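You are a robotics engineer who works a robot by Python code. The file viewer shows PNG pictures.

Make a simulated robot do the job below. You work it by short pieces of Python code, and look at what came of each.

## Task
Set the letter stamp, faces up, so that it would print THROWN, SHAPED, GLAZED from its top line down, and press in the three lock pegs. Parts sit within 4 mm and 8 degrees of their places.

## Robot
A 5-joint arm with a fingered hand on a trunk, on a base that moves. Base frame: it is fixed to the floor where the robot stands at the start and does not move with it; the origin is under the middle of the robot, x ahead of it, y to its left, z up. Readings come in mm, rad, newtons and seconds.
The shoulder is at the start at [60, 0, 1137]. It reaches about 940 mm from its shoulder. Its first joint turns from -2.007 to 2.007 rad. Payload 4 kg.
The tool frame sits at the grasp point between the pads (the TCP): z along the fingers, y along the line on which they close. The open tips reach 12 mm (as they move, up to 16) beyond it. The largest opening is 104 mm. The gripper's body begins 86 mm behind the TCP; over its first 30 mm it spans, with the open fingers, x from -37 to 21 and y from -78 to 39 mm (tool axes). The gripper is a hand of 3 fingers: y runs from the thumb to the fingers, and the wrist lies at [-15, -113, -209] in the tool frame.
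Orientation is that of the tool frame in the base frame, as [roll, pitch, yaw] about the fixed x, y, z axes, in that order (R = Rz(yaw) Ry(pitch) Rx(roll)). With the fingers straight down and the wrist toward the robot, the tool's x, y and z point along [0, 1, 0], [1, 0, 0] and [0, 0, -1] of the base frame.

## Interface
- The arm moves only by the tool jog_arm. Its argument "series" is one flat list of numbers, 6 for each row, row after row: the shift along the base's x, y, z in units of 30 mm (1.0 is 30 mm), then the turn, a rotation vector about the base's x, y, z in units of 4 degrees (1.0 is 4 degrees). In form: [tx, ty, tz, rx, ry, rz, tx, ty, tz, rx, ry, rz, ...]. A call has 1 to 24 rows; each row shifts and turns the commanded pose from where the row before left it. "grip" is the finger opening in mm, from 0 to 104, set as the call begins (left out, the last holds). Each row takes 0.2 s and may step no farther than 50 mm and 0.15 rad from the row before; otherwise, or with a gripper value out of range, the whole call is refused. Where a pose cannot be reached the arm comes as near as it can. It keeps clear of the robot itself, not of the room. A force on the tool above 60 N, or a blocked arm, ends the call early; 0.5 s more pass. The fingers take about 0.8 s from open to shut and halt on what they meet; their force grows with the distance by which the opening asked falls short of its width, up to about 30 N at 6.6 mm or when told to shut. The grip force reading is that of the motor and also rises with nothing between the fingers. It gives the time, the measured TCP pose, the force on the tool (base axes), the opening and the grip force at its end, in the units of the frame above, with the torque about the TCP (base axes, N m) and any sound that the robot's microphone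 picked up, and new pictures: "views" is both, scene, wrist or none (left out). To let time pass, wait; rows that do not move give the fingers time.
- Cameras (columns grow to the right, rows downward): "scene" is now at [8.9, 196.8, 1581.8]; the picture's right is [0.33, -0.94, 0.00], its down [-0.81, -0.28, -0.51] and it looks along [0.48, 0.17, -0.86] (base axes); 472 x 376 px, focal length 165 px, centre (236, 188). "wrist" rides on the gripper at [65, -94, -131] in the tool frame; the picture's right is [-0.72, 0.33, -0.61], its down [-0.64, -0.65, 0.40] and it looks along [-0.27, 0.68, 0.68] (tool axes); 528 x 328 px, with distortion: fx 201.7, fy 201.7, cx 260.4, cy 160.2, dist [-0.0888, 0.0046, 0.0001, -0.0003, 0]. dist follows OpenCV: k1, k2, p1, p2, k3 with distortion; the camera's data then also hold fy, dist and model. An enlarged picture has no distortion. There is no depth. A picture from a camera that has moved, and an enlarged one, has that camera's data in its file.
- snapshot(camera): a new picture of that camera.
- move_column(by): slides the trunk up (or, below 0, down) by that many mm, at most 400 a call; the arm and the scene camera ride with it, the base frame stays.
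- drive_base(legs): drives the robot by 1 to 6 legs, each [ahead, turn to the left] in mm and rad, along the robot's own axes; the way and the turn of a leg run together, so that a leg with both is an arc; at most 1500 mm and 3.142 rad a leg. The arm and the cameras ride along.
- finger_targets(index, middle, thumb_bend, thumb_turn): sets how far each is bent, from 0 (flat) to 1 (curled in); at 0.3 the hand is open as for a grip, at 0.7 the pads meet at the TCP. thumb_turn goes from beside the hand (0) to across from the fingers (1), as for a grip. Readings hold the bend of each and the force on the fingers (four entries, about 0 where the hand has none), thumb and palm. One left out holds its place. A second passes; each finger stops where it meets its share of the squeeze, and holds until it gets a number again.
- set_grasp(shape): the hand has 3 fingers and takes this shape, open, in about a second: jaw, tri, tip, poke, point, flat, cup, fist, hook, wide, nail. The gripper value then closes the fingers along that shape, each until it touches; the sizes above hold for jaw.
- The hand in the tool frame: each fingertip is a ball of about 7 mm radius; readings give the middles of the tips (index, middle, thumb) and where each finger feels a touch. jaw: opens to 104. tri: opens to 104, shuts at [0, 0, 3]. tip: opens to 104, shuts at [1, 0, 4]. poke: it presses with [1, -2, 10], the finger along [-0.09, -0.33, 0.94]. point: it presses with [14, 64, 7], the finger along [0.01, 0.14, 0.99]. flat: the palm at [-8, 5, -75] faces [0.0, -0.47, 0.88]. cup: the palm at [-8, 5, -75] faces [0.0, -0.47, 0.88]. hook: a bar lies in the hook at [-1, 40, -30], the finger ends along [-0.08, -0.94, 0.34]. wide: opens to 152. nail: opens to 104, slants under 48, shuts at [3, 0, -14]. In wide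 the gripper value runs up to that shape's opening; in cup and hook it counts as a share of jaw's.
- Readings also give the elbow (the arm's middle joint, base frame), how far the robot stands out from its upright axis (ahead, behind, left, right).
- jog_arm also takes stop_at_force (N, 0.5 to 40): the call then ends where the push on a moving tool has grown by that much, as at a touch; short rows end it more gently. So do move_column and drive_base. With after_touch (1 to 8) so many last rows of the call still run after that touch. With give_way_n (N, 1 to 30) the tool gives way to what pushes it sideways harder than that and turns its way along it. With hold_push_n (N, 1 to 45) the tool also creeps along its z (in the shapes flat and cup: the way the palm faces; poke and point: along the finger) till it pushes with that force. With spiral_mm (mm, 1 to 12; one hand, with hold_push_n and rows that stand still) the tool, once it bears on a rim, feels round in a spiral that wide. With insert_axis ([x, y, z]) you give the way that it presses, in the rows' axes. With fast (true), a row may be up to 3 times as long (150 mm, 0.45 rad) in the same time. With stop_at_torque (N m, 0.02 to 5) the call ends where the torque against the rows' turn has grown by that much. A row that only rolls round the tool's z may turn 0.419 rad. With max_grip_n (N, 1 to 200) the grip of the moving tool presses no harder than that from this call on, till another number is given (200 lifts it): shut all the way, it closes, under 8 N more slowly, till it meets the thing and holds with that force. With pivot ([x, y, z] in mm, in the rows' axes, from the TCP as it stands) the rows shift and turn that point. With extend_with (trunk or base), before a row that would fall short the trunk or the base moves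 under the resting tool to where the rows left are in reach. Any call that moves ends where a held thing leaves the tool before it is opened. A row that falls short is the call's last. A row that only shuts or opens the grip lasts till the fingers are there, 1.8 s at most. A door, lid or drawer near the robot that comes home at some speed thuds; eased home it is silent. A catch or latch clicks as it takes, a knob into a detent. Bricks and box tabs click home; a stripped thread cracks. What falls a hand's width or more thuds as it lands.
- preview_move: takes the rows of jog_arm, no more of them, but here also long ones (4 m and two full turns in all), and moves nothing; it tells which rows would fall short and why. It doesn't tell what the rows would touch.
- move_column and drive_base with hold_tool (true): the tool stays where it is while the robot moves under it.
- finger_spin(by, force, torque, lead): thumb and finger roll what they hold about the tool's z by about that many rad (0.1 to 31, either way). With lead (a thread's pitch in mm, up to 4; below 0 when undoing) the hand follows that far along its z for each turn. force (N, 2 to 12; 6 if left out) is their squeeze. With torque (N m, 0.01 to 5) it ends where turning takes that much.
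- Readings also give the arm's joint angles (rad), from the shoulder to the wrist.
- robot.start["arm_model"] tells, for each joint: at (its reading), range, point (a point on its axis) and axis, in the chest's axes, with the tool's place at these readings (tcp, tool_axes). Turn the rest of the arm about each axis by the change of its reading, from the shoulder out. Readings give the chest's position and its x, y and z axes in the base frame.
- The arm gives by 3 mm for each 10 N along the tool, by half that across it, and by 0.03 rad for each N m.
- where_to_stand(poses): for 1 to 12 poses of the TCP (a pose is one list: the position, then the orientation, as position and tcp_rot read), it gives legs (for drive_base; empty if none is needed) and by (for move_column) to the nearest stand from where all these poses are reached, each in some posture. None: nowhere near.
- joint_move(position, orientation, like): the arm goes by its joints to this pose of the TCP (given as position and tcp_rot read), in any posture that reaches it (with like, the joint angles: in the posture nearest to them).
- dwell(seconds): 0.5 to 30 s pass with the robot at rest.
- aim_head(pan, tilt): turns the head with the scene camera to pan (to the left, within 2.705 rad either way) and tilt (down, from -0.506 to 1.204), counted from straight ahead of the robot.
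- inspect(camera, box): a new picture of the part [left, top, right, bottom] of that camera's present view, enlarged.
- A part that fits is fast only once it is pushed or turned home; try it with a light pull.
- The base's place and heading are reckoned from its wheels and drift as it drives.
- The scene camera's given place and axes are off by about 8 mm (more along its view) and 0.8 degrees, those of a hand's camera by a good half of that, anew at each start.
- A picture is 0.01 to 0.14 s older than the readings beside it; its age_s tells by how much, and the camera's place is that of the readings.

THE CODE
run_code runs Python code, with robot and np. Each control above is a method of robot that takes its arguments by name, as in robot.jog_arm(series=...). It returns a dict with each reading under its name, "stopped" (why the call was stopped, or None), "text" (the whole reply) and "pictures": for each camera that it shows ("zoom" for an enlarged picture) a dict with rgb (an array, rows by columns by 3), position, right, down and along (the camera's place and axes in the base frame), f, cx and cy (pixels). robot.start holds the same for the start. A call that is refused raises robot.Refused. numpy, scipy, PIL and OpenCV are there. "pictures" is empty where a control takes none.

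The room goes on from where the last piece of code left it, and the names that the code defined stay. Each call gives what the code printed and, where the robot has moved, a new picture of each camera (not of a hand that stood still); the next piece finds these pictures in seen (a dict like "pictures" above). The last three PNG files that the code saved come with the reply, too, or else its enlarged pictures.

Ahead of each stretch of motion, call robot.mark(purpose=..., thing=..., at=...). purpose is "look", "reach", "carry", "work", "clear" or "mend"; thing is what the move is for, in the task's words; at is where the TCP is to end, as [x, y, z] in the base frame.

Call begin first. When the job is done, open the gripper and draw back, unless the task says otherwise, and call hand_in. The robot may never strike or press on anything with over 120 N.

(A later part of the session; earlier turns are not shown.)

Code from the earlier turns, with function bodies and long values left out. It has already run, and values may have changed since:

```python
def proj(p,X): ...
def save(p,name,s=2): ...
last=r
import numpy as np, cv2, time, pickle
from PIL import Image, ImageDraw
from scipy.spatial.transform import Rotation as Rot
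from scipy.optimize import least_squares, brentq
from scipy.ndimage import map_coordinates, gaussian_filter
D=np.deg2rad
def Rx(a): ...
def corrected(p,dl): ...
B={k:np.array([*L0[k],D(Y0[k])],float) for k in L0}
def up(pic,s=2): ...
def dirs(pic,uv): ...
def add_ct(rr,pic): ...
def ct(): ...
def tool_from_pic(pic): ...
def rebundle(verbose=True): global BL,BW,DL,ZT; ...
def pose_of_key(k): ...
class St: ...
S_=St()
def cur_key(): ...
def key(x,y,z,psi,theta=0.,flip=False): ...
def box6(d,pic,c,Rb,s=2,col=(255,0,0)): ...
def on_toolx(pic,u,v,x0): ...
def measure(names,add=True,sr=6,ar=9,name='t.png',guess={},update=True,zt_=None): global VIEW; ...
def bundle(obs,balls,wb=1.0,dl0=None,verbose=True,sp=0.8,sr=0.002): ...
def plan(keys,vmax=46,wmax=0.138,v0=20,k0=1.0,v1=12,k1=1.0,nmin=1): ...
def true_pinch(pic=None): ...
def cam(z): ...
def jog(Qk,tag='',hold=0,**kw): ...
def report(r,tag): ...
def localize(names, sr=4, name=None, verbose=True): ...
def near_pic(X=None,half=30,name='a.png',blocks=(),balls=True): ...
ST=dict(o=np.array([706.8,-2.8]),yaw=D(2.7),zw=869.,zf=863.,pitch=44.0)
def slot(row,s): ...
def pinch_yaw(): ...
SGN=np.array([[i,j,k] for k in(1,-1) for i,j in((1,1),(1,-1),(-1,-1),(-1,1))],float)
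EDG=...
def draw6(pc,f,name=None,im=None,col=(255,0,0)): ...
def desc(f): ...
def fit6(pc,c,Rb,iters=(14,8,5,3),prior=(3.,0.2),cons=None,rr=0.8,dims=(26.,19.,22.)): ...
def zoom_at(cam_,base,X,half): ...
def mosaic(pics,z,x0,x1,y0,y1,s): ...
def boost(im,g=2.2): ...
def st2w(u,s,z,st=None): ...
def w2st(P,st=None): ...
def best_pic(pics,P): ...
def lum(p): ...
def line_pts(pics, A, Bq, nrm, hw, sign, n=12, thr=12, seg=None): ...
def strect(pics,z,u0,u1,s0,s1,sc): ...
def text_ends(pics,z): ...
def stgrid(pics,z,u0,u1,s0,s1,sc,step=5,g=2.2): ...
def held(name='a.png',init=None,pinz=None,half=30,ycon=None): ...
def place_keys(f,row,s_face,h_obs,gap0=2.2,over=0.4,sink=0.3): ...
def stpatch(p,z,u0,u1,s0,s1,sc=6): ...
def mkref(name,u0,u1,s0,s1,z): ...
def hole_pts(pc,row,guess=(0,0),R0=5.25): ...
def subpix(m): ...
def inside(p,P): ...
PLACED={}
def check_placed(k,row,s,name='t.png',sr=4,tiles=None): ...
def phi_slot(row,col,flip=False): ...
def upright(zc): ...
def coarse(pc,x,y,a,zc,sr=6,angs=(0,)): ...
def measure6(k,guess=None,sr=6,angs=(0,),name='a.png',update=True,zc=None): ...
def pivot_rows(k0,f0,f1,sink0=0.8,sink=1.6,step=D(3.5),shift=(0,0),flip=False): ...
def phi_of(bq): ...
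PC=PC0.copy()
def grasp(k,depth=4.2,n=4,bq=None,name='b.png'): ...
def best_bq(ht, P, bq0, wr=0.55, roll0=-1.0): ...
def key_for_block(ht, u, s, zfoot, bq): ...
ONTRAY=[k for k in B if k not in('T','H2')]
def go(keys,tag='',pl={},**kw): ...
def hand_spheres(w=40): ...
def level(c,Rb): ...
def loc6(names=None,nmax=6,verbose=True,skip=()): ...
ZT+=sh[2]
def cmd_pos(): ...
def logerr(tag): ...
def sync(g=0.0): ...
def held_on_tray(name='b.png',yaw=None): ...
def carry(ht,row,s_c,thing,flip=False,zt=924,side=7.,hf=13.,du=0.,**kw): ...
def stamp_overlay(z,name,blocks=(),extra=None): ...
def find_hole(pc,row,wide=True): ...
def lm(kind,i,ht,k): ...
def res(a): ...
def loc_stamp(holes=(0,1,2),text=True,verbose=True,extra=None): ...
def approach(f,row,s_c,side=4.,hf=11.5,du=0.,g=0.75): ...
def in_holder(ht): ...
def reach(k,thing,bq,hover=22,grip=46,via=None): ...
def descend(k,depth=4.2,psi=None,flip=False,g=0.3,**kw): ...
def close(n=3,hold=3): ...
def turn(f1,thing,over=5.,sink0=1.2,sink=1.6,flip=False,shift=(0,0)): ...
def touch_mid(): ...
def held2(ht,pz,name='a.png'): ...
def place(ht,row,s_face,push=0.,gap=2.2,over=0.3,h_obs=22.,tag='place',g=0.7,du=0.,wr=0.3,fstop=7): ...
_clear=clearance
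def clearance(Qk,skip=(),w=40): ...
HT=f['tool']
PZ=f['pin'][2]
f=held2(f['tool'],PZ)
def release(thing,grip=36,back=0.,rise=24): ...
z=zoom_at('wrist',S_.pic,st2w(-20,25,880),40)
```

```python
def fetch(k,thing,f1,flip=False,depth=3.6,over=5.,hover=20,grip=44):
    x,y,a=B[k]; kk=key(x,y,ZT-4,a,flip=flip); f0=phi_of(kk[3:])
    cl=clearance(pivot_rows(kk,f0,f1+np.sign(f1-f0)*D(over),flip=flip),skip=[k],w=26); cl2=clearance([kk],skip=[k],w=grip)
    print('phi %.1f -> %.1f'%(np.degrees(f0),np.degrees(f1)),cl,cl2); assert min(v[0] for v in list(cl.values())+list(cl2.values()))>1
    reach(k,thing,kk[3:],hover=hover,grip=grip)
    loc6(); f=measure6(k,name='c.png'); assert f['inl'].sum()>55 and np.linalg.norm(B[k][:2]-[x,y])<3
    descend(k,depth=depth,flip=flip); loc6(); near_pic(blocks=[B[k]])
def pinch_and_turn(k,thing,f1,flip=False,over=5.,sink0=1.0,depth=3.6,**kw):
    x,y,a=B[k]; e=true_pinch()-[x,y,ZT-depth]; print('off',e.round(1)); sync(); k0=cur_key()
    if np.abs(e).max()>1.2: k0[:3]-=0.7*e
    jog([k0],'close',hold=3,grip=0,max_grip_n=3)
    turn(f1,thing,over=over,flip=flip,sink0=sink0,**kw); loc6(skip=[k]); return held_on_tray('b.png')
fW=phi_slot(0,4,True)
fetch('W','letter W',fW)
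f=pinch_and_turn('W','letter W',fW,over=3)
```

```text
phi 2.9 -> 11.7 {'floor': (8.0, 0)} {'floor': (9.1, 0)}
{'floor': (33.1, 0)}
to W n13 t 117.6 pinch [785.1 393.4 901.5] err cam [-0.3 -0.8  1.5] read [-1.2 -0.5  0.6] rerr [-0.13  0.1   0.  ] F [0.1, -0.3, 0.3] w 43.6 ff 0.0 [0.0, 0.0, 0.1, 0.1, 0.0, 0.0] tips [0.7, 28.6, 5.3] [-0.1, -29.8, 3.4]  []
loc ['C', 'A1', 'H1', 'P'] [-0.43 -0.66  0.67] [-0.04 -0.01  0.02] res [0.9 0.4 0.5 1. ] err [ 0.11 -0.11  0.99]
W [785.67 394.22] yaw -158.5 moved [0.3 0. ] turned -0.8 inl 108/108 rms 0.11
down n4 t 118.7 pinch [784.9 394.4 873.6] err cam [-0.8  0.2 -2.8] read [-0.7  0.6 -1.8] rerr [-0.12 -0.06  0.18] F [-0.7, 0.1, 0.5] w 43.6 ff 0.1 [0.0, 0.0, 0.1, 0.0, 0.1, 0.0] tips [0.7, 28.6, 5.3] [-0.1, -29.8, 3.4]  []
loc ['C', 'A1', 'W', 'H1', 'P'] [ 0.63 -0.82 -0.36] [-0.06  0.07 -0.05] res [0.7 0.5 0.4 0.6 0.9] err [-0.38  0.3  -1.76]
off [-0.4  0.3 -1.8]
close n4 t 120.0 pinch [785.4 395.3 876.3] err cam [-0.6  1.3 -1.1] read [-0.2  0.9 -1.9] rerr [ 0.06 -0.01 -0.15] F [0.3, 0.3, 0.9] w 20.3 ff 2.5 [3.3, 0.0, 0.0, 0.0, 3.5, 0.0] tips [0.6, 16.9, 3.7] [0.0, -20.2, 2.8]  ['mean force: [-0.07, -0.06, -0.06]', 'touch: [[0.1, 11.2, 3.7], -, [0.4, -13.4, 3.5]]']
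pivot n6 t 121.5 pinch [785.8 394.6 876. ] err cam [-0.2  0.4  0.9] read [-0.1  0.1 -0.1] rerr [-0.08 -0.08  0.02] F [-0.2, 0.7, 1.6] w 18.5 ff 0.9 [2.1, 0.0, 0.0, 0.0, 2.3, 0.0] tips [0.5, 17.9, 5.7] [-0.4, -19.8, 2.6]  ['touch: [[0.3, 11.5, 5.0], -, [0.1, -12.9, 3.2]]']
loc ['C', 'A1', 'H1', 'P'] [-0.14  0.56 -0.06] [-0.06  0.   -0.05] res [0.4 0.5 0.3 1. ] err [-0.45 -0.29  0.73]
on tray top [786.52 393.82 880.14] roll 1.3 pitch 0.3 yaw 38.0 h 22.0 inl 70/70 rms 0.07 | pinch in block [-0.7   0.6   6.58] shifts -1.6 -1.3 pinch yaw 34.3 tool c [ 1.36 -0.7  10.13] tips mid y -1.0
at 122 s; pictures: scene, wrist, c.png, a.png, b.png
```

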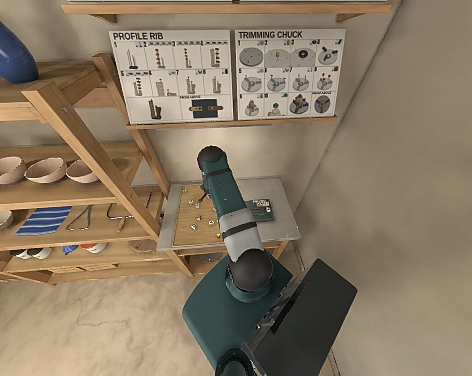

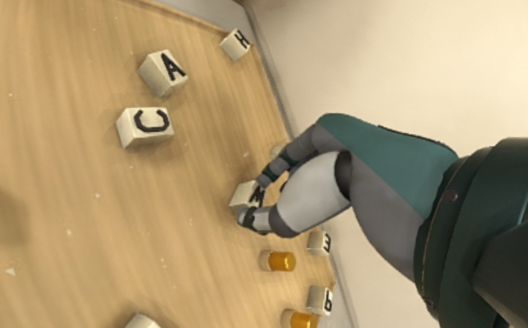

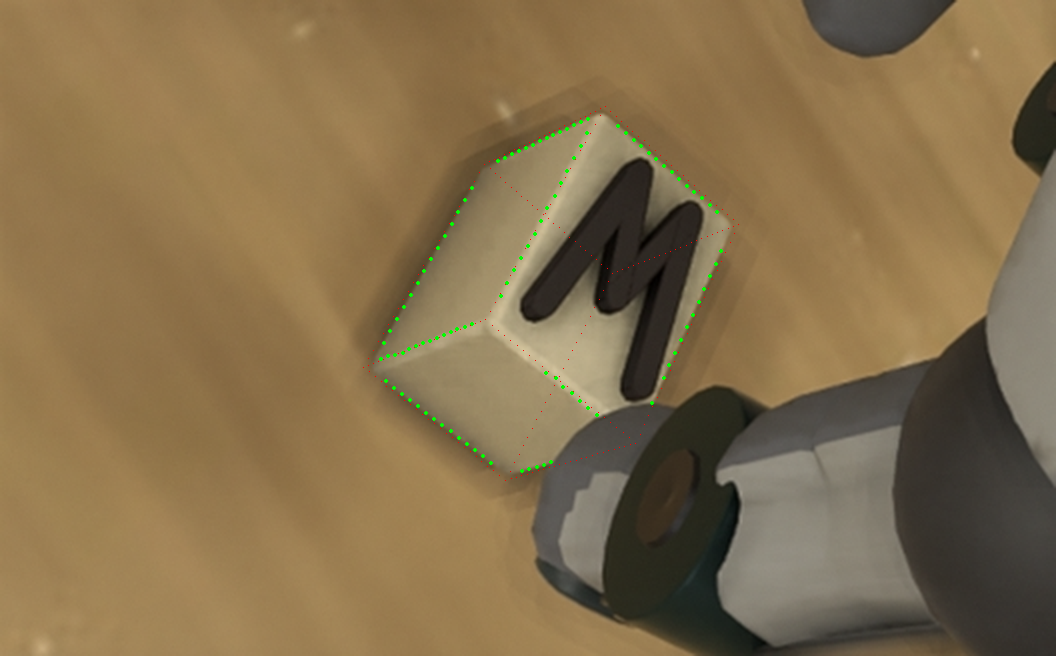

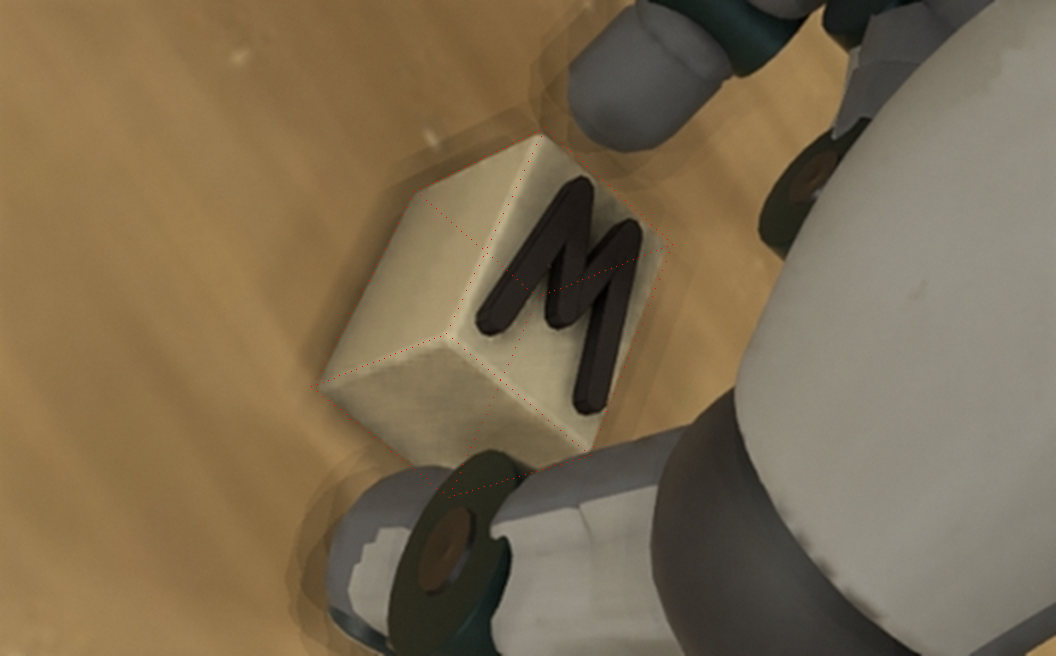

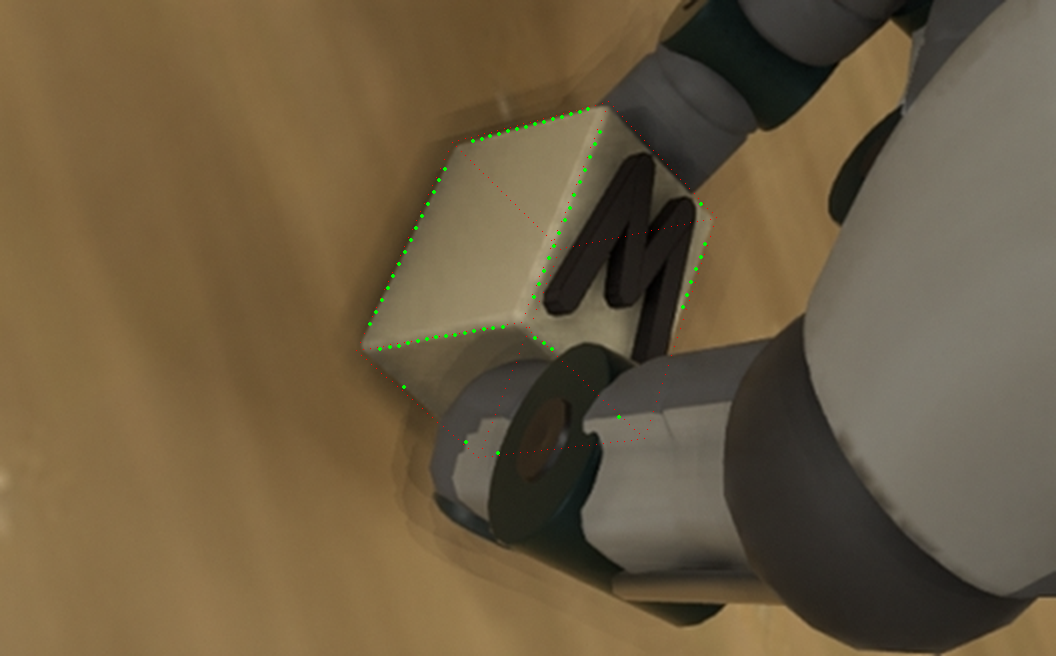

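```python
ONTRAY.remove('W'); HT=f['tool']; PZ=f['pin'][2]
r=carry(HT,0,86.5,'letter W',flip=True,hf=15,side=14,du=-1.0,grip=0,max_grip_n=3)
loc_stamp(); logerr('hover'); f=held2(HT,PZ)
z=zoom_at('wrist',S_.pic,st2w(0,85,880),45); stamp_overlay(z,'b.png',[PLACED['R'],PLACED['O']])
```

```text
bq [128.3 165.1] block roll,pitch,yaw [-4.   0.2  0.8]
{'floor': (32.1, 0)}
speed x1.42
carry n24 t 126.7 pinch [695.   98.  897.4] err cam [-1.9 -0.5 -1.4] read [-1.9 -0.3 -2.5] rerr [-0.07 -0.02 -0.12] F [0.4, -0.2, -0.2] w 16.8 ff 2.9 [3.7, 0.0, 0.0, 0.0, 3.7, 0.1] tips [0.0, 16.7, 5.5] [-0.4, -19.8, 2.6]  ['touch: [[-0.3, 12.0, 5.0], -, [-0.1, -13.7, 3.7]]']
loc ['t0', 't1', 't2', 't3', 't4'] [-1.44 -0.82 -1.2 ] [-0.01 -0.02  0.03] res 0.7 0.34 pinch [ -1.45  98.79 897.29] err [-1.2  -2.36 -1.54]
  vs commanded: vis [-0.8 -2.  -1. ] read [-1.7  0.1 -1.9]
held top [695.03  96.57 901.65] roll 5.0 pitch 0.9 yaw -176.8 h 22.0 inl 33/33 rms 0.07 | pinch in block [-0.67  0.15  6.6 ] shifts -0.2 -0.2 pinch yaw -178.4 tool c [ 1.88 -0.88 10.05] touch mid -0.9
foot centre [-1.84 97.39 13.47] lowest 12.4
at 127 s; pictures: scene, wrist, a.png, b.png
```

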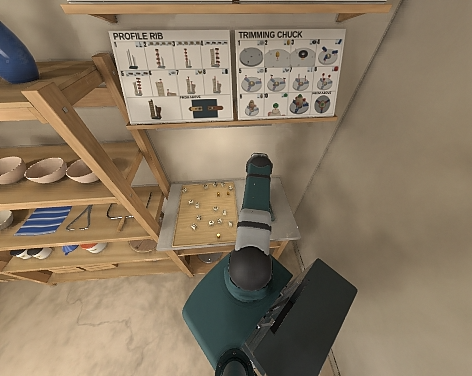

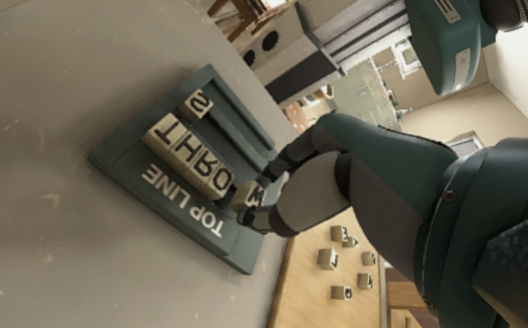

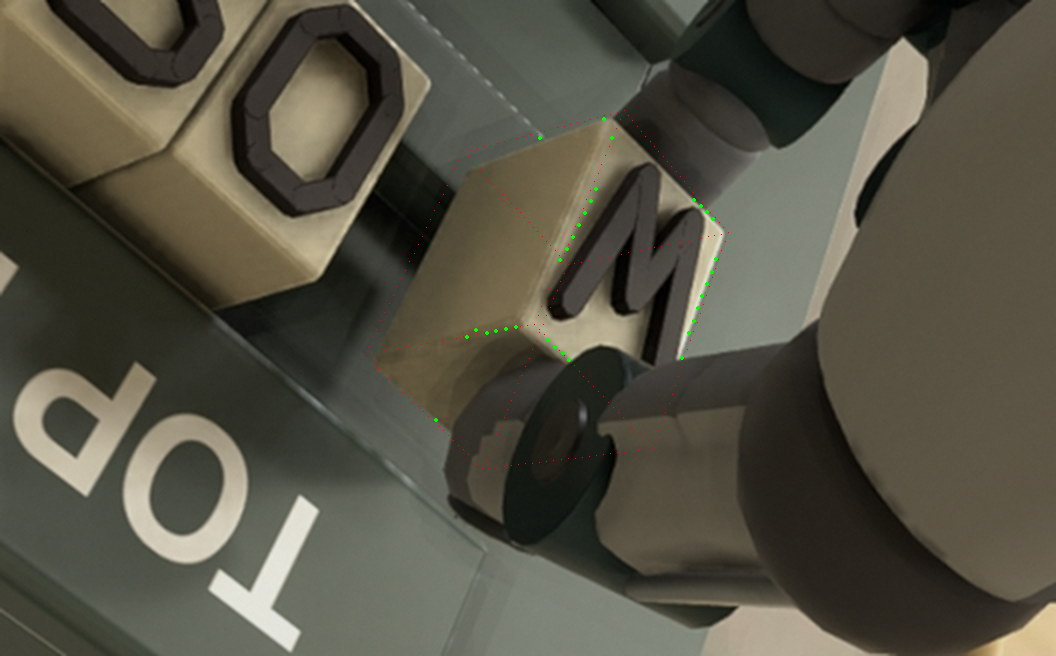

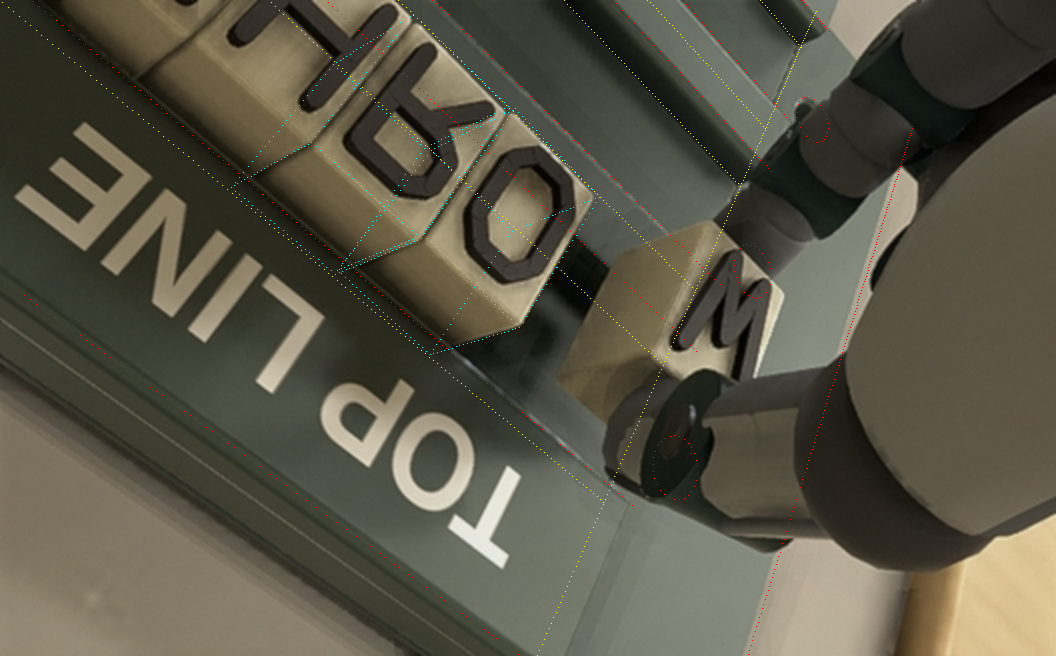

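```python
import inspect as _i
def fit6w(pc,c,Rb,iters=(18,10,6,3),prior=(3.,0.2),cons=None,rr=0.8,dims=(26.,19.,22.),clipz=None):
    dims=np.array(dims); im=pc['rgb'].astype(float); ims=[gaussian_filter(im[...,i],1.0) for i in range(3)]
    c0,R0=np.array(c,float),Rb; a=np.zeros(6); o=np.array(pc['position'])
    def geo(a,ins=0):
        R=Rot.from_rotvec(a[3:6]).as_matrix()@R0
        return c0+a[:3],R,(SGN*(dims/2-ins))@R.T+c0+a[:3]
    for hw in iters:
        c,R,C=geo(a,rr); ol=R.T@(o-c); M=[]
        pxmm=np.linalg.norm(proj(pc,c+np.array(pc['down']))-proj(pc,c)); hwp=max(hw*pxmm/7,2.5)
        for ei,(i,j,f1,f2) in enumerate(EDG):
            m1=(ol[f1[0]]*f1[1]-dims[f1[0]]/2)/np.linalg.norm(ol); m2=(ol[f2[0]]*f2[1]-dims[f2[0]]/2)/np.linalg.norm(ol)
            v1,v2=m1>0,m2>0
            if not(v1 or v2) or (v1 and v2 and min(m1,m2)<0.12): continue
            A,Bq=proj(pc,C[i]),proj(pc,C[j]); t=(Bq-A)/np.linalg.norm(Bq-A); n=np.array([-t[1],t[0]])
            if n@((A+Bq)/2-proj(pc,c))<0: n=-n
            e3=(C[j]-C[i])/np.linalg.norm(C[j]-C[i]); mid=(C[i]+C[j])/2; n3=np.cross(e3,mid-o); n3/=np.linalg.norm(n3)
            if n3@(mid-c)<0: n3=-n3
            off=rr*(R[:,f1[0]]*f1[1]+R[:,f2[0]]*f2[1])/np.sqrt(2) if(v1 and v2) else rr*n3
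            A,Bq=proj(pc,C[i]+off),proj(pc,C[j]+off); ts=np.linspace(.1,.9,14); s=np.arange(-hwp-5,hwp+5.01,0.25)
            P=A+(Bq-A)*ts[:,None,None]+s[None,:,None]*n
            V=np.stack([map_coordinates(ch,[P[...,1],P[...,0]],order=1,mode='nearest') for ch in ims],-1)
            for q in range(len(ts)):
                v=V[q]; lum_=v.mean(1); ss=s[4:-4]; ii=np.arange(len(ss)); wm=v[:,0]-v[:,2]+1.0*(v[:,0]-v[:,1]); warm=(wm>26)&(lum_>45)
                if v1 and v2:
                    g=np.abs(lum_[8:]-lum_[:-8]); ok=(np.abs(ss)<=hwp)&np.array([warm[max(k-6,0):k+15].all() for k in ii]); thr=5
                else:
                    g=np.clip(-(wm[8:]-wm[:-8]),0,None); ok=(np.abs(ss)<=hwp)&warm[np.clip(ii-5,0,None)]; thr=7
                    outp=v[np.clip(ii+13,0,len(s)-1)]
                    if f2==(2,1): ok&=~((outp.mean(1)<52)&(outp[:,0]>outp[:,1]-1))
                g=g*ok; k=(g*np.exp(-0.5*(ss/(1.2*hwp))**2)).argmax()
                if g[k]<thr or k<2 or k>len(g)-3 or g[k-2]==0 or g[k+2]==0: continue
                lo,hi=max(k-6,0),k+7; ww=np.clip(g[lo:hi]-0.5*g[k],0,None); s0=(ww*ss[lo:hi]).sum()/ww.sum()
                M.append((ei,*(A+(Bq-A)*ts[q]+s0*n),0.3 if(v1 and v2) else 0.8,*off))
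        M=np.array(M); e=M[:,0].astype(int); I=np.array([EDG[k][0] for k in e]); J=np.array([EDG[k][1] for k in e])
        def res(a):
            c,R,C=geo(a,rr); A,Bq=proj(pc,C[I]+M[:,4:]),proj(pc,C[J]+M[:,4:]); t=(Bq-A)/np.linalg.norm(Bq-A,axis=1)[:,None]; dd=M[:,1:3]-A
            return np.r_[(t[:,0]*dd[:,1]-t[:,1]*dd[:,0])*M[:,3]/pxmm/0.12,a[:3]/prior[0],a[3:6]/prior[1]]
        fs=max(hw/4,1.)
        def res2(a):
            r_=res(a); n_=len(M); r_[:n_]=np.sign(r_[:n_])*fs*np.sqrt(np.log1p((r_[:n_]/fs)**2))
            return r_ if cons is None else np.r_[r_,cons(*geo(a)[:2])]
        a=least_squares(res2,a).x
    c,R,C=geo(a); rs=res(a)[:len(M)]; inl=np.abs(rs)<2.5
    return dict(c=c,R=R,C=C,M=M,inl=inl,h=dims[2],rms=np.sqrt(np.mean(rs[inl]**2))*0.12)
def held2(ht,pz,name='a.png'):
    p,R=tool_from_pic(corrected(S_.pic,S_.v)); tp=p+R@PC
    z=zoom_at('wrist',S_.pic,tp-[0,0,6],30); pc=cam(z); yc=touch_mid(); best=None
    for fn in (fit6,fit6w):
        for dy,dr in ((yc-ht[0][1],0),(0,0.06),(0,-0.06)):
            try: f=fn(pc,p+R@(ht[0]+[0,dy,0]),R@ht[1]@Rx(dr))
            except Exception: continue
            if best is None or f['inl'].sum()>best['inl'].sum()+3: best=f
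            if best['inl'].sum()>64: break
        if best is not None and best['inl'].sum()>64: break
    f=best
    if name: draw6(pc,f,name)
    d=f['c']-pc['position']; d/=np.linalg.norm(d); pin=f['R'].T@(tp-f['c'])
    t1=(pin[2]-pz)/(f['R'].T@d)[2]; t2=(yc-(R.T@(f['c']-p))[1])/(R.T@d)[1]; t=0.35*t1+0.45*t2
    f['c']=f['c']+t*d; f['C']=f['C']+t*d; f['tool']=(R.T@(f['c']-p),R.T@f['R']); f['pin']=f['R'].T@(tp-f['c'])
    print('held',desc(f),'| pinch in block',f['pin'].round(2),'shifts %.1f %.1f'%(t1,t2),'pinch yaw %.1f'%np.degrees(np.arctan2(R[1,1],R[0,1])),'tool c',f['tool'][0].round(2),'touch mid %.1f'%yc)
    in_holder(f['tool']); return f
f=held2(HT,PZ)
```

```text
held top [694.99  96.13 900.98] roll -0.9 pitch 0.8 yaw -176.8 h 22.0 inl 69/69 rms 0.04 | pinch in block [-0.76  0.16  7.31] shifts -3.4 -2.5 pinch yaw -178.4 tool c [ 1.3  -0.78 10.87] touch mid -0.9
foot centre [-1.95 99.23 12.72] lowest 12.4
at 127 s; pictures: a.png
```

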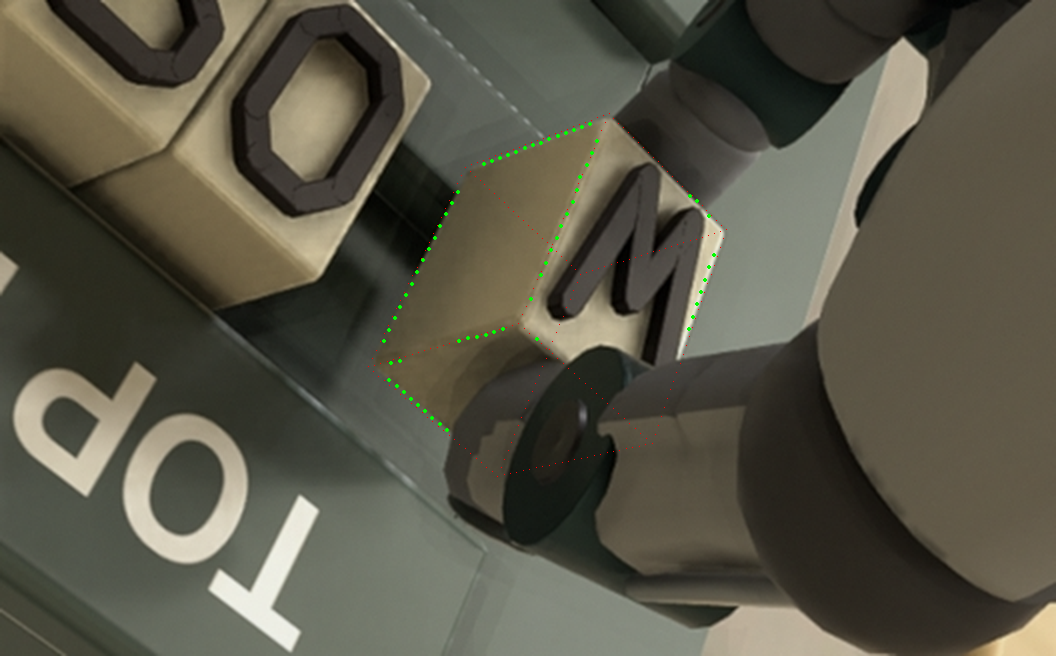

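```python
HT=f['tool']
r=approach(f,0,86.0,side=4.0,hf=11.0,g=0.6)
loc_stamp(); logerr('low hover'); in_holder(HT)
r=place(HT,0,76.2,push=0.8,g=0.9)
loc_stamp(); logerr('placed'); in_holder(HT); z=near_pic(half=30)
```

```text
block roll,pitch,yaw [ 0.6 -0.1 -0.4]
approach n3 t 127.8 pinch [699.   87.5 894.2] err cam [ 0.5  0.4 -1.4] read [ 0.6  1.2 -1. ] rerr [-0.16 -0.16 -0.05] F [0.3, -0.5, 0.1] w 16.8 ff 2.6 [3.6, 0.1, 0.0, 0.1, 3.7, 0.0] tips [0.0, 16.7, 5.5] [-0.4, -19.8, 2.6]  ['touch: [[-0.1, 11.8, 4.2], -, [0.2, -14.3, 4.2]]']
loc ['t0', 't1', 't2', 't4', 'h1'] [ 0.12 -0.78 -2.33] [0.03 0.05 0.01] res 0.9 0.41 pinch [  2.16  88.71 896.08] err [ 1.44 -0.93  0.51]
  vs commanded: vis [ 0.5 -2.1 -0.2] read [-0.3 -0.1 -1.7]
foot centre [ 1.47 89.02 11.51] lowest 11.4
block roll,pitch,yaw [ 1.8 -0.1 -0.2]
foot above floor at the end -0.2
place n9 t 129.7 pinch [696.7  85.1 884.7] err cam [-2.   2.4  0.2] read [-1.   1.6  0.5] rerr [-0.12  0.05 -0.  ] F [0.2, 1.1, 0.9] w 16.7 ff 3.0 [3.8, 0.1, 0.2, 0.0, 4.0, 0.0] tips [0.0, 16.7, 5.5] [-0.4, -19.8, 2.6]  ['touch: [[-0.3, 12.1, 4.7], -, [-0.4, -14.0, 3.6]]']
loc ['t0', 't1', 't2', 'h1'] [-1.72 -0.68 -3.36] [0.01 0.02 0.01] res 1.0 0.45 pinch [  1.12  84.92 885.79] err [ 0.39 -0.37  1.21]
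  vs commanded: vis [ 1.7 -2.3  1.2] read [ 0.4 -0.3  0.4]
foot centre [ 0.37 85.62  1.23] lowest 0.9
at 130 s; pictures: scene, wrist, a.png
```

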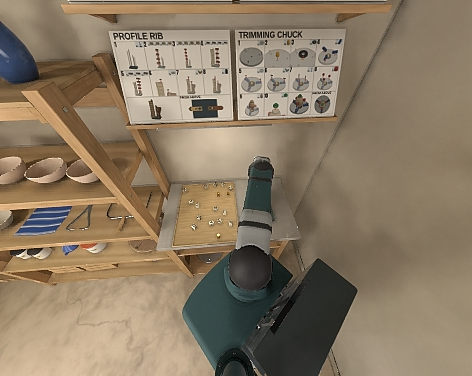

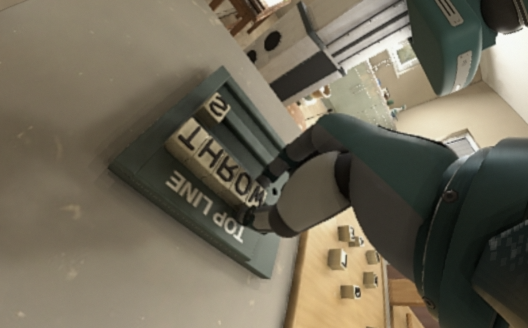

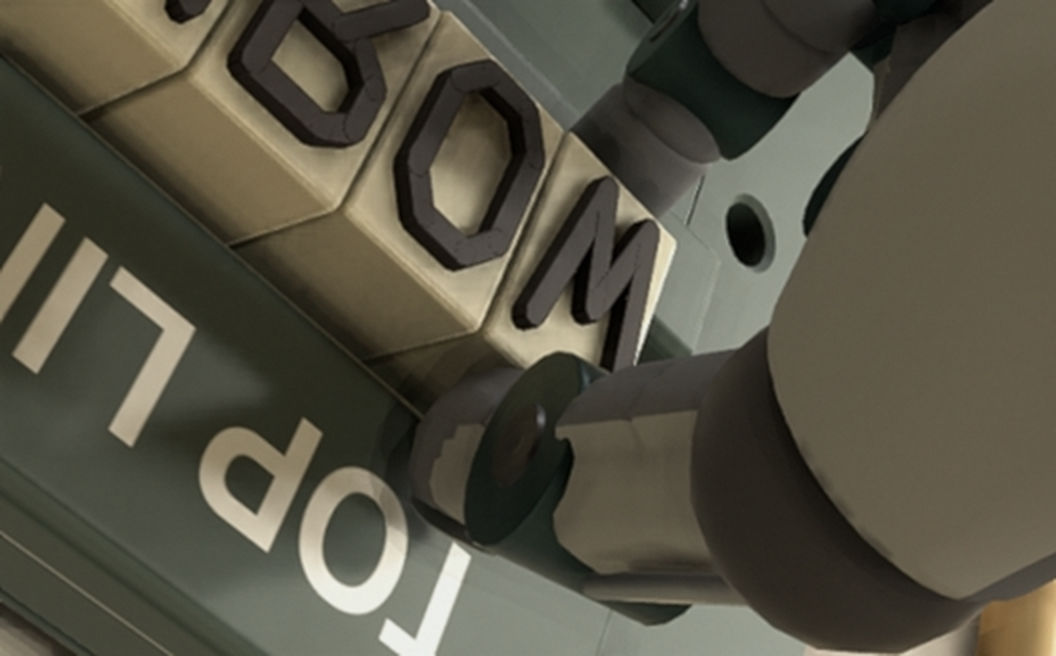

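```python
r=release('letter W'); loc_stamp()
PLACED['O']=(0,66.9,0); PLACED['W']=(0,85.9,0)
z=zoom_at('wrist',S_.pic,st2w(0,70,882),40); stamp_overlay(z,'d.png',[PLACED['O'],PLACED['W']])
fN=phi_slot(0,5)
fetch('N','letter N',fN)
Image.open('d.png').save('e.png')
```

```text
release n5 t 131.2 pinch [697.4  87.6 909.1] err cam [0.  0.9 0.5] read [0.1 0.8 0.6] rerr [-0.08 -0.09 -0.08] F [0.8, 0.7, 0.4] w 34.6 ff 0.1 [0.0, 0.0, 0.0, 0.0, 0.1, 0.0] tips [0.0, 25.8, 4.3] [-0.4, -26.0, 3.4]  []
loc ['t0', 't1', 't2', 't3', 't4', 'h1'] [-1.12 -1.65 -2.09] [0.01 0.02 0.04] res 0.8 0.35 pinch [2.7000e-01 8.7610e+01 9.1006e+02] err [ 0.65 -1.71  1.44]
phi -30.5 -> 10.6 {'floor': (7.1, 0)} {'floor': (9.0, 0)}
{'floor': (33.0, 0)}
speed x1.06
to N n24 t 136.5 pinch [618.4 442.6 900.9] err cam [0.7 0.1 0.9] read [ 1.2 -0.1 -0.9] rerr [ 0.03  0.13 -0.24] F [0.0, -0.5, 0.5] w 40.4 ff 0.0 [0.1, 0.0, 0.1, 0.1, 0.0, 0.1] tips [0.2, 29.2, 4.1] [0.3, -29.9, 2.6]  []
loc ['D2', 'A2', 'E2', 'C', 'A1', 'H1'] [-0.46 -1.32  0.57] [-0.06  0.01 -0.04] res [1.1 0.6 0.6 0.7 0.8 0.7] err [1.74 0.8  1.26]
N [617.56 442.24] yaw -6.8 moved [-0.1 -0.3] turned -0.3 inl 43/44 rms 0.03
Traceback (most recent call last):
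  File "code80", line 6, in <module>
    fetch('N','letter N',fN)
    ~~~~~^^^^^^^^^^^^^^^^^^^
  File "code76", line 7, in fetch
    loc6(); f=measure6(k,name='c.png'); assert f['inl'].sum()>55 and np.linalg.norm(B[k][:2]-[x,y])<3
                                               ^^^^^^^^^^^^^^^^^^^^^^^^^^^^^^^^^^^^^^^^^^^^^^^^^^^^^^
AssertionError
at 136 s; pictures: scene, wrist, d.png, c.png
```

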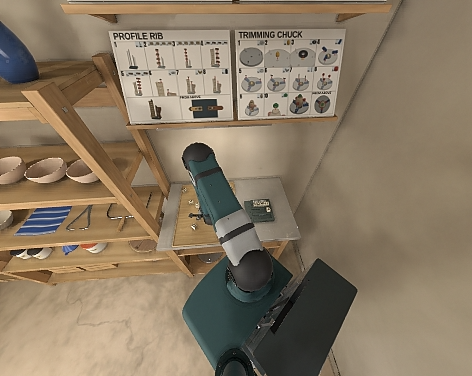

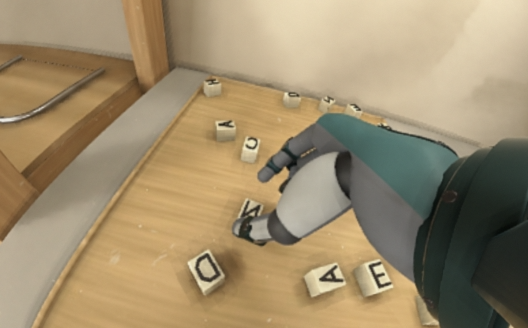

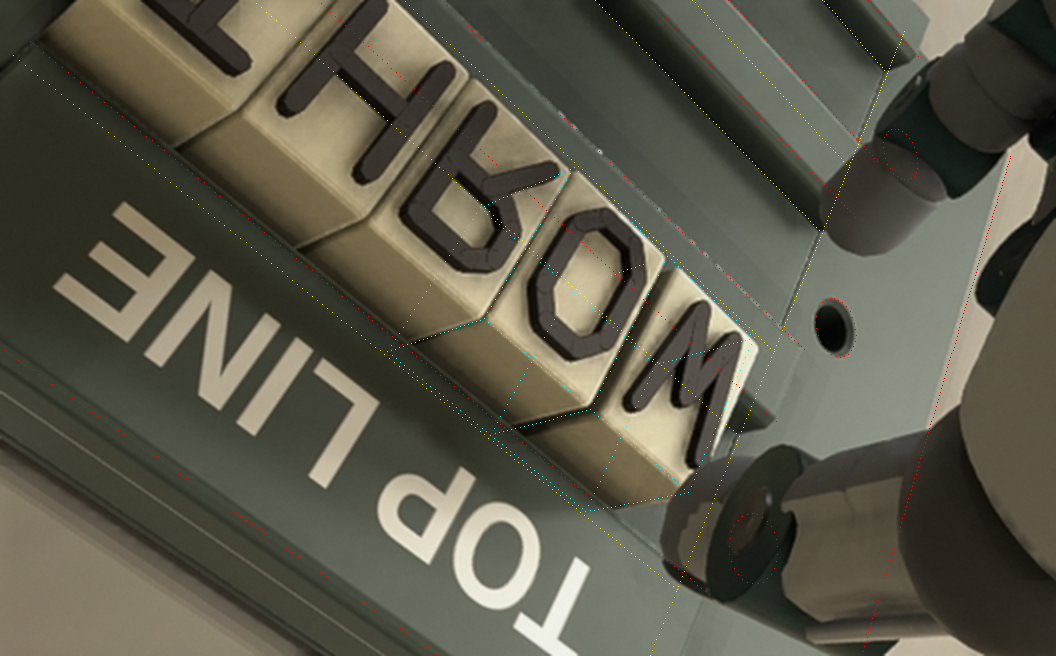

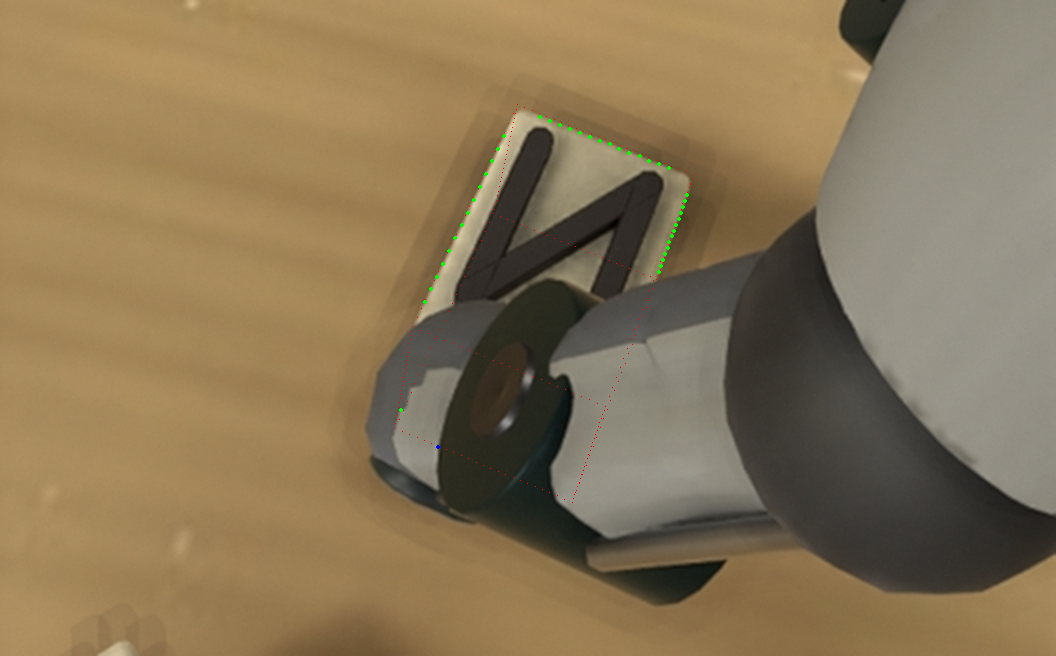

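```python
PLACED['W']=(0,86.9,0)
def fetch(k,thing,f1,flip=False,depth=3.6,over=5.,hover=20,grip=44):
    x,y,a=B[k]; kk=key(x,y,ZT-4,a,flip=flip); f0=phi_of(kk[3:])
    cl=clearance(pivot_rows(kk,f0,f1+np.sign(f1-f0)*D(over),flip=flip),skip=[k],w=26); cl2=clearance([kk],skip=[k],w=grip)
    print('phi %.1f -> %.1f'%(np.degrees(f0),np.degrees(f1)),cl,cl2); assert min(v[0] for v in list(cl.values())+list(cl2.values()))>1
    reach(k,thing,kk[3:],hover=hover,grip=grip)
    loc6(); f=measure6(k,name=None); assert f['inl'].sum()>35 and np.linalg.norm(B[k][:2]-[x,y])<3
    descend(k,depth=depth,flip=flip); loc6(); near_pic(blocks=[B[k]])
descend('N',depth=3.4); loc6(); near_pic(blocks=[B['N']])
f=pinch_and_turn('N','letter N',fN-D(1),depth=3.4,sink=1.2)
```

```text
down n4 t 137.7 pinch [618.6 443.  876.5] err cam [ 1.   0.8 -0.1] read [ 1.   0.7 -0.8] rerr [ 0.17  0.1  -0.11] F [-0.4, -0.7, -0.8] w 40.4 ff 0.0 [0.1, 0.1, 0.0, 0.0, 0.1, 0.1] tips [0.2, 29.2, 4.1] [0.3, -29.9, 2.6]  []
loc ['D2', 'A2', 'A1', 'H1', 'D1'] [ 0.18 -0.67  0.03] [-0.1   0.12  0.03] res [1.6 0.9 0.5 0.7 1.4] err [1.36 0.37 0.22]
off [1.4 0.4 0.2]
close n4 t 139.0 pinch [615.5 442.6 875.8] err cam [-0.1  0.9 -0.5] read [-1.1  0.   0.2] rerr [ 0.    0.09 -0.23] F [0.3, -0.3, 0.9] w 24.6 ff 3.7 [3.0, 0.0, 0.1, 0.0, 3.0, 0.0] tips [-0.2, 17.3, 3.2] [-1.0, -20.2, 3.2]  ['mean force: [-0.23, 0.19, 0.2]', 'touch: [[0.6, 12.6, 3.3], -, [0.0, -14.2, 2.2]]']
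pivot n14 t 142.2 pinch [616.8 443.2 874.5] err cam [0.3 1.  0. ] read [1.3 1.2 0.3] rerr [ 0.1  -0.25 -0.06] F [-0.2, 0.4, 0.3] w 19.9 ff 0.9 [1.4, 0.1, 0.0, 0.1, 1.5, 0.0] tips [-0.1, 17.9, 4.8] [-1.0, -20.2, 3.2]  ['touch: [[0.7, 13.8, 5.5], -, [-0.1, -13.3, 3.9]]']
loc ['D2', 'G'] [ 0.2   0.22 -0.58] [-0.04  0.02  0.01] res [0.2 0.7] err [0.   0.5  0.47]
on tray top [618.38 442.94 880.49] roll 1.2 pitch 0.4 yaw 41.8 h 22.0 inl 71/71 rms 0.06 | pinch in block [-1.52  1.    5.4 ] shifts 1.2 -0.7 pinch yaw 43.6 tool c [0.39 0.03 9.11] tips mid y -1.2
at 142 s; pictures: scene, wrist, a.png, b.png
```

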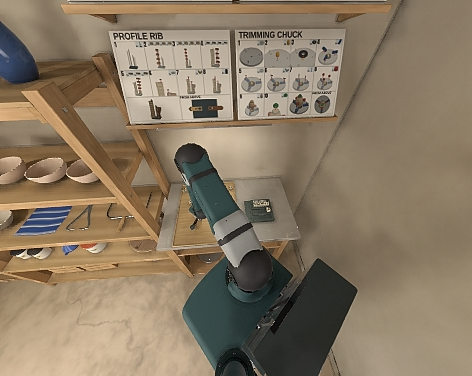

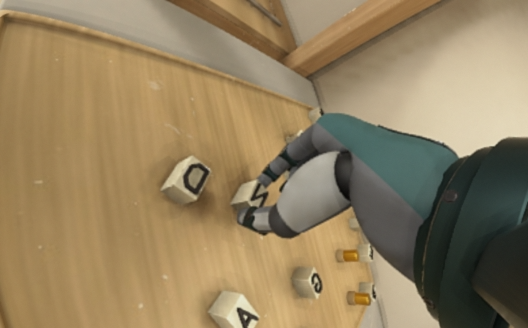

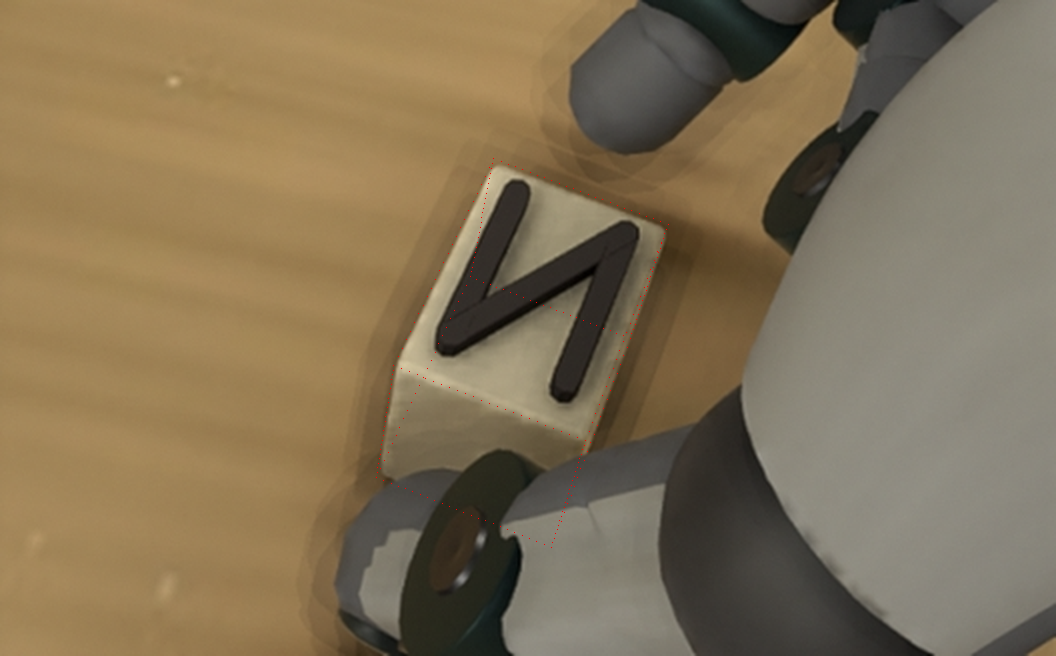

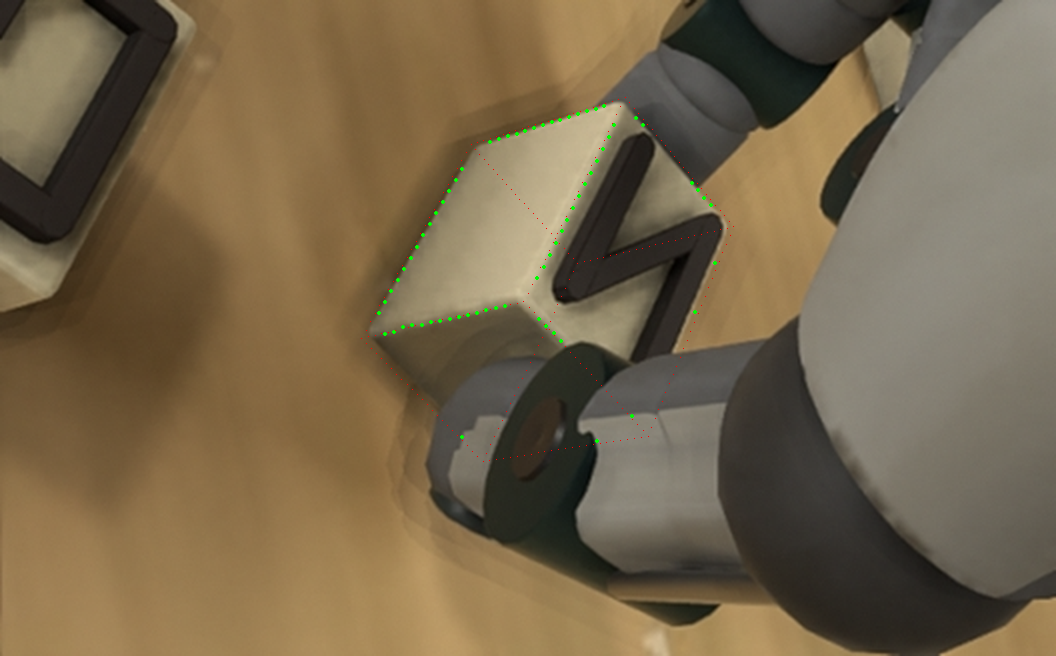

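```python
ONTRAY.remove('N'); HT=f['tool']; PZ=f['pin'][2]
r=carry(HT,0,106.0,'letter N',side=4.5,hf=12.5,grip=0,max_grip_n=3)
loc_stamp(); logerr('hover'); f=held2(HT,PZ)
```

```text
bq [ 50.9 -19.2] block roll,pitch,yaw [-1.1  0.  -0. ]
{'floor': (28.5, 0)}
carry n13 t 145.1 pinch [696.1 108.2 894.4] err cam [ 1.1 -0.8 -0.8] read [ 0.9 -2.1 -0.1] rerr [-0.12  0.19 -0.16] F [-0.2, 0.1, -0.2] w 18.5 ff 3.0 [3.5, 0.0, 0.0, 0.0, 3.5, 0.1] tips [0.0, 17.3, 4.7] [-1.0, -20.2, 3.2]  ['touch: [[0.2, 13.3, 5.1], -, [0.1, -12.8, 2.5]]']
loc ['h0', 'h1', 'h2'] [ 0.59 -0.33 -1.28] [ 0.04 -0.03 -0.05] res 1.0 0.51 pinch [ -0.9  111.42 895.67] err [ 0.64 -0.37  0.53]
  vs commanded: vis [ 0.3 -0.4  0.7] read [ 0.6 -2.2  0.1]
held top [697.05 108.14 901.26] roll -0.6 pitch 0.4 yaw 4.7 h 22.0 inl 70/71 rms 0.08 | pinch in block [-1.26  0.75  5.41] shifts -0.4 -0.6 pinch yaw 5.4 tool c [ 0.73 -0.21  9.07] touch mid -0.3
foot centre [  0.28 110.53  13.  ] lowest 12.8
at 145 s; pictures: scene, wrist, a.png
```

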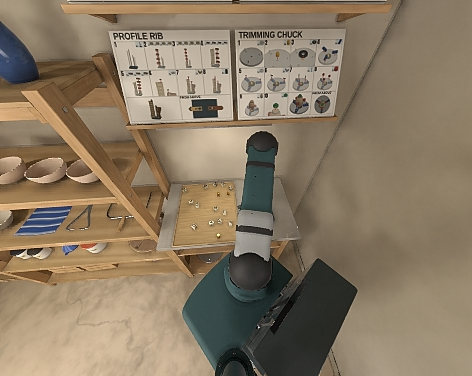

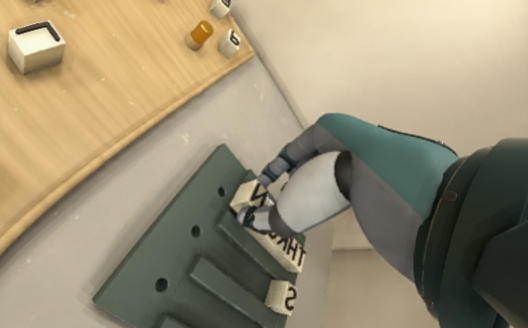

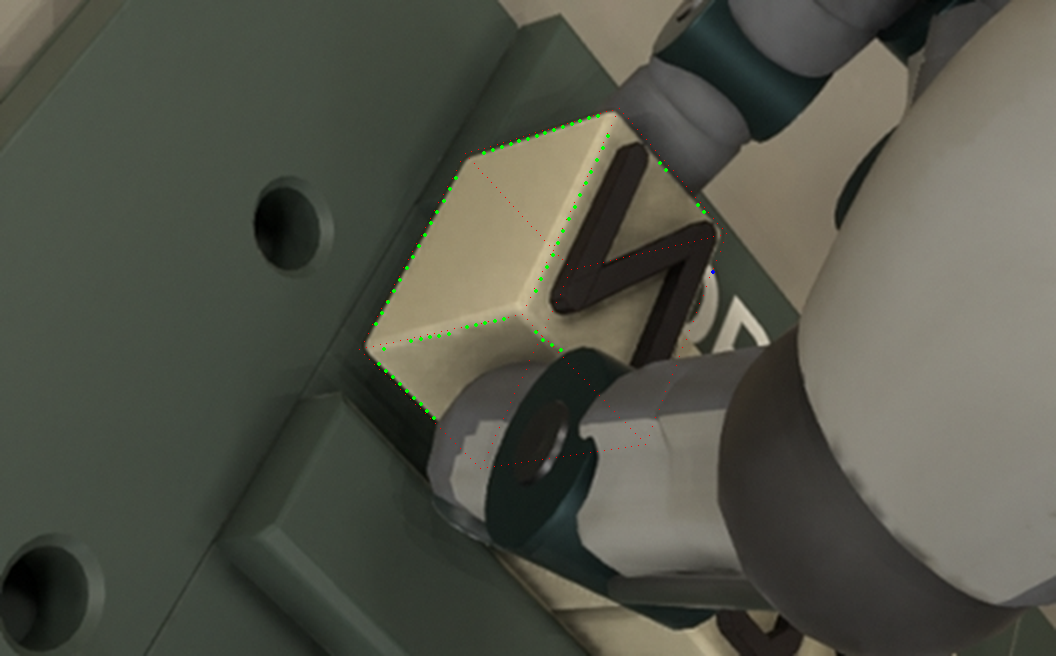

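```python
r=place(f['tool'],0,95.3,push=1.2,over=0.6)
loc_stamp(); logerr('placed'); f=held2(f['tool'],PZ,name='b.png')
assert abs(last['wrist_force'][2])<4 and not last['stopped']
r=release('letter N'); loc_stamp(); PLACED['N']=check_placed('N',0,105,'c.png')
save(zoom_at('wrist',S_.pic,st2w(-5,80,880),50),'a.png')
```

```text
block roll,pitch,yaw [ 0.7 -0.   0.1]
foot above floor at the end 1.0
place n9 t 147.1 pinch [695.4 103.2 883.5] err cam [-0.2  0.5 -0.2] read [-0.6 -0.3  0.6] rerr [ 0.02 -0.18 -0.12] F [-0.2, 0.1, -0.1] w 18.5 ff 2.8 [3.6, 0.1, 0.0, 0.0, 3.8, 0.1] tips [0.0, 17.3, 4.7] [-0.3, -19.3, 2.9]  ['touch: [[-0.1, 12.5, 5.2], -, [0.1, -14.3, 3.1]]']
loc ['h0', 'h1', 'h2'] [ 0.54 -0.33 -0.99] [ 0.02 -0.01 -0.02] res 0.5 0.25 pinch [ -1.7  106.24 884.64] err [-0.43  0.9   0.91]
  vs commanded: vis [-0.3  1.   1.4] read [-0.4 -0.2  1.1]
held top [695.83 103.16 891.12] roll 0.2 pitch 0.5 yaw 1.6 h 22.0 inl 57/58 rms 0.03 | pinch in block [-0.59  0.34  4.51] shifts 4.8 4.0 pinch yaw 3.0 tool c [ 0.91 -0.93  8.11] touch mid -0.7
foot centre [ -1.26 105.94   2.86] lowest 2.7
release n5 t 149.3 pinch [696.3 106.  908.1] err cam [0.8 1.5 0.9] read [-0.1  1.2 -0.6] rerr [ 0.2  -0.24 -0.14] F [-0.5, -0.1, 0.1] w 37.1 ff 0.0 [0.0, 0.0, 0.0, 0.0, 0.0, 0.0] tips [-0.2, 26.4, 3.7] [0.1, -25.3, 3.5]  []
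loc ['h0', 'h1', 'h2'] [ 0.32  1.3  -0.62] [-0.01 -0.02 -0.04] res 0.4 0.23 pinch [ -1.63 107.78 908.36] err [-0.29  0.54  1.12]
N u -0.30 s 105.47 free z -0.8 roll -0.9 pitch -1.5 yaw -1.7 74
at 149 s; pictures: scene, wrist, b.png, c.png, a.png
```

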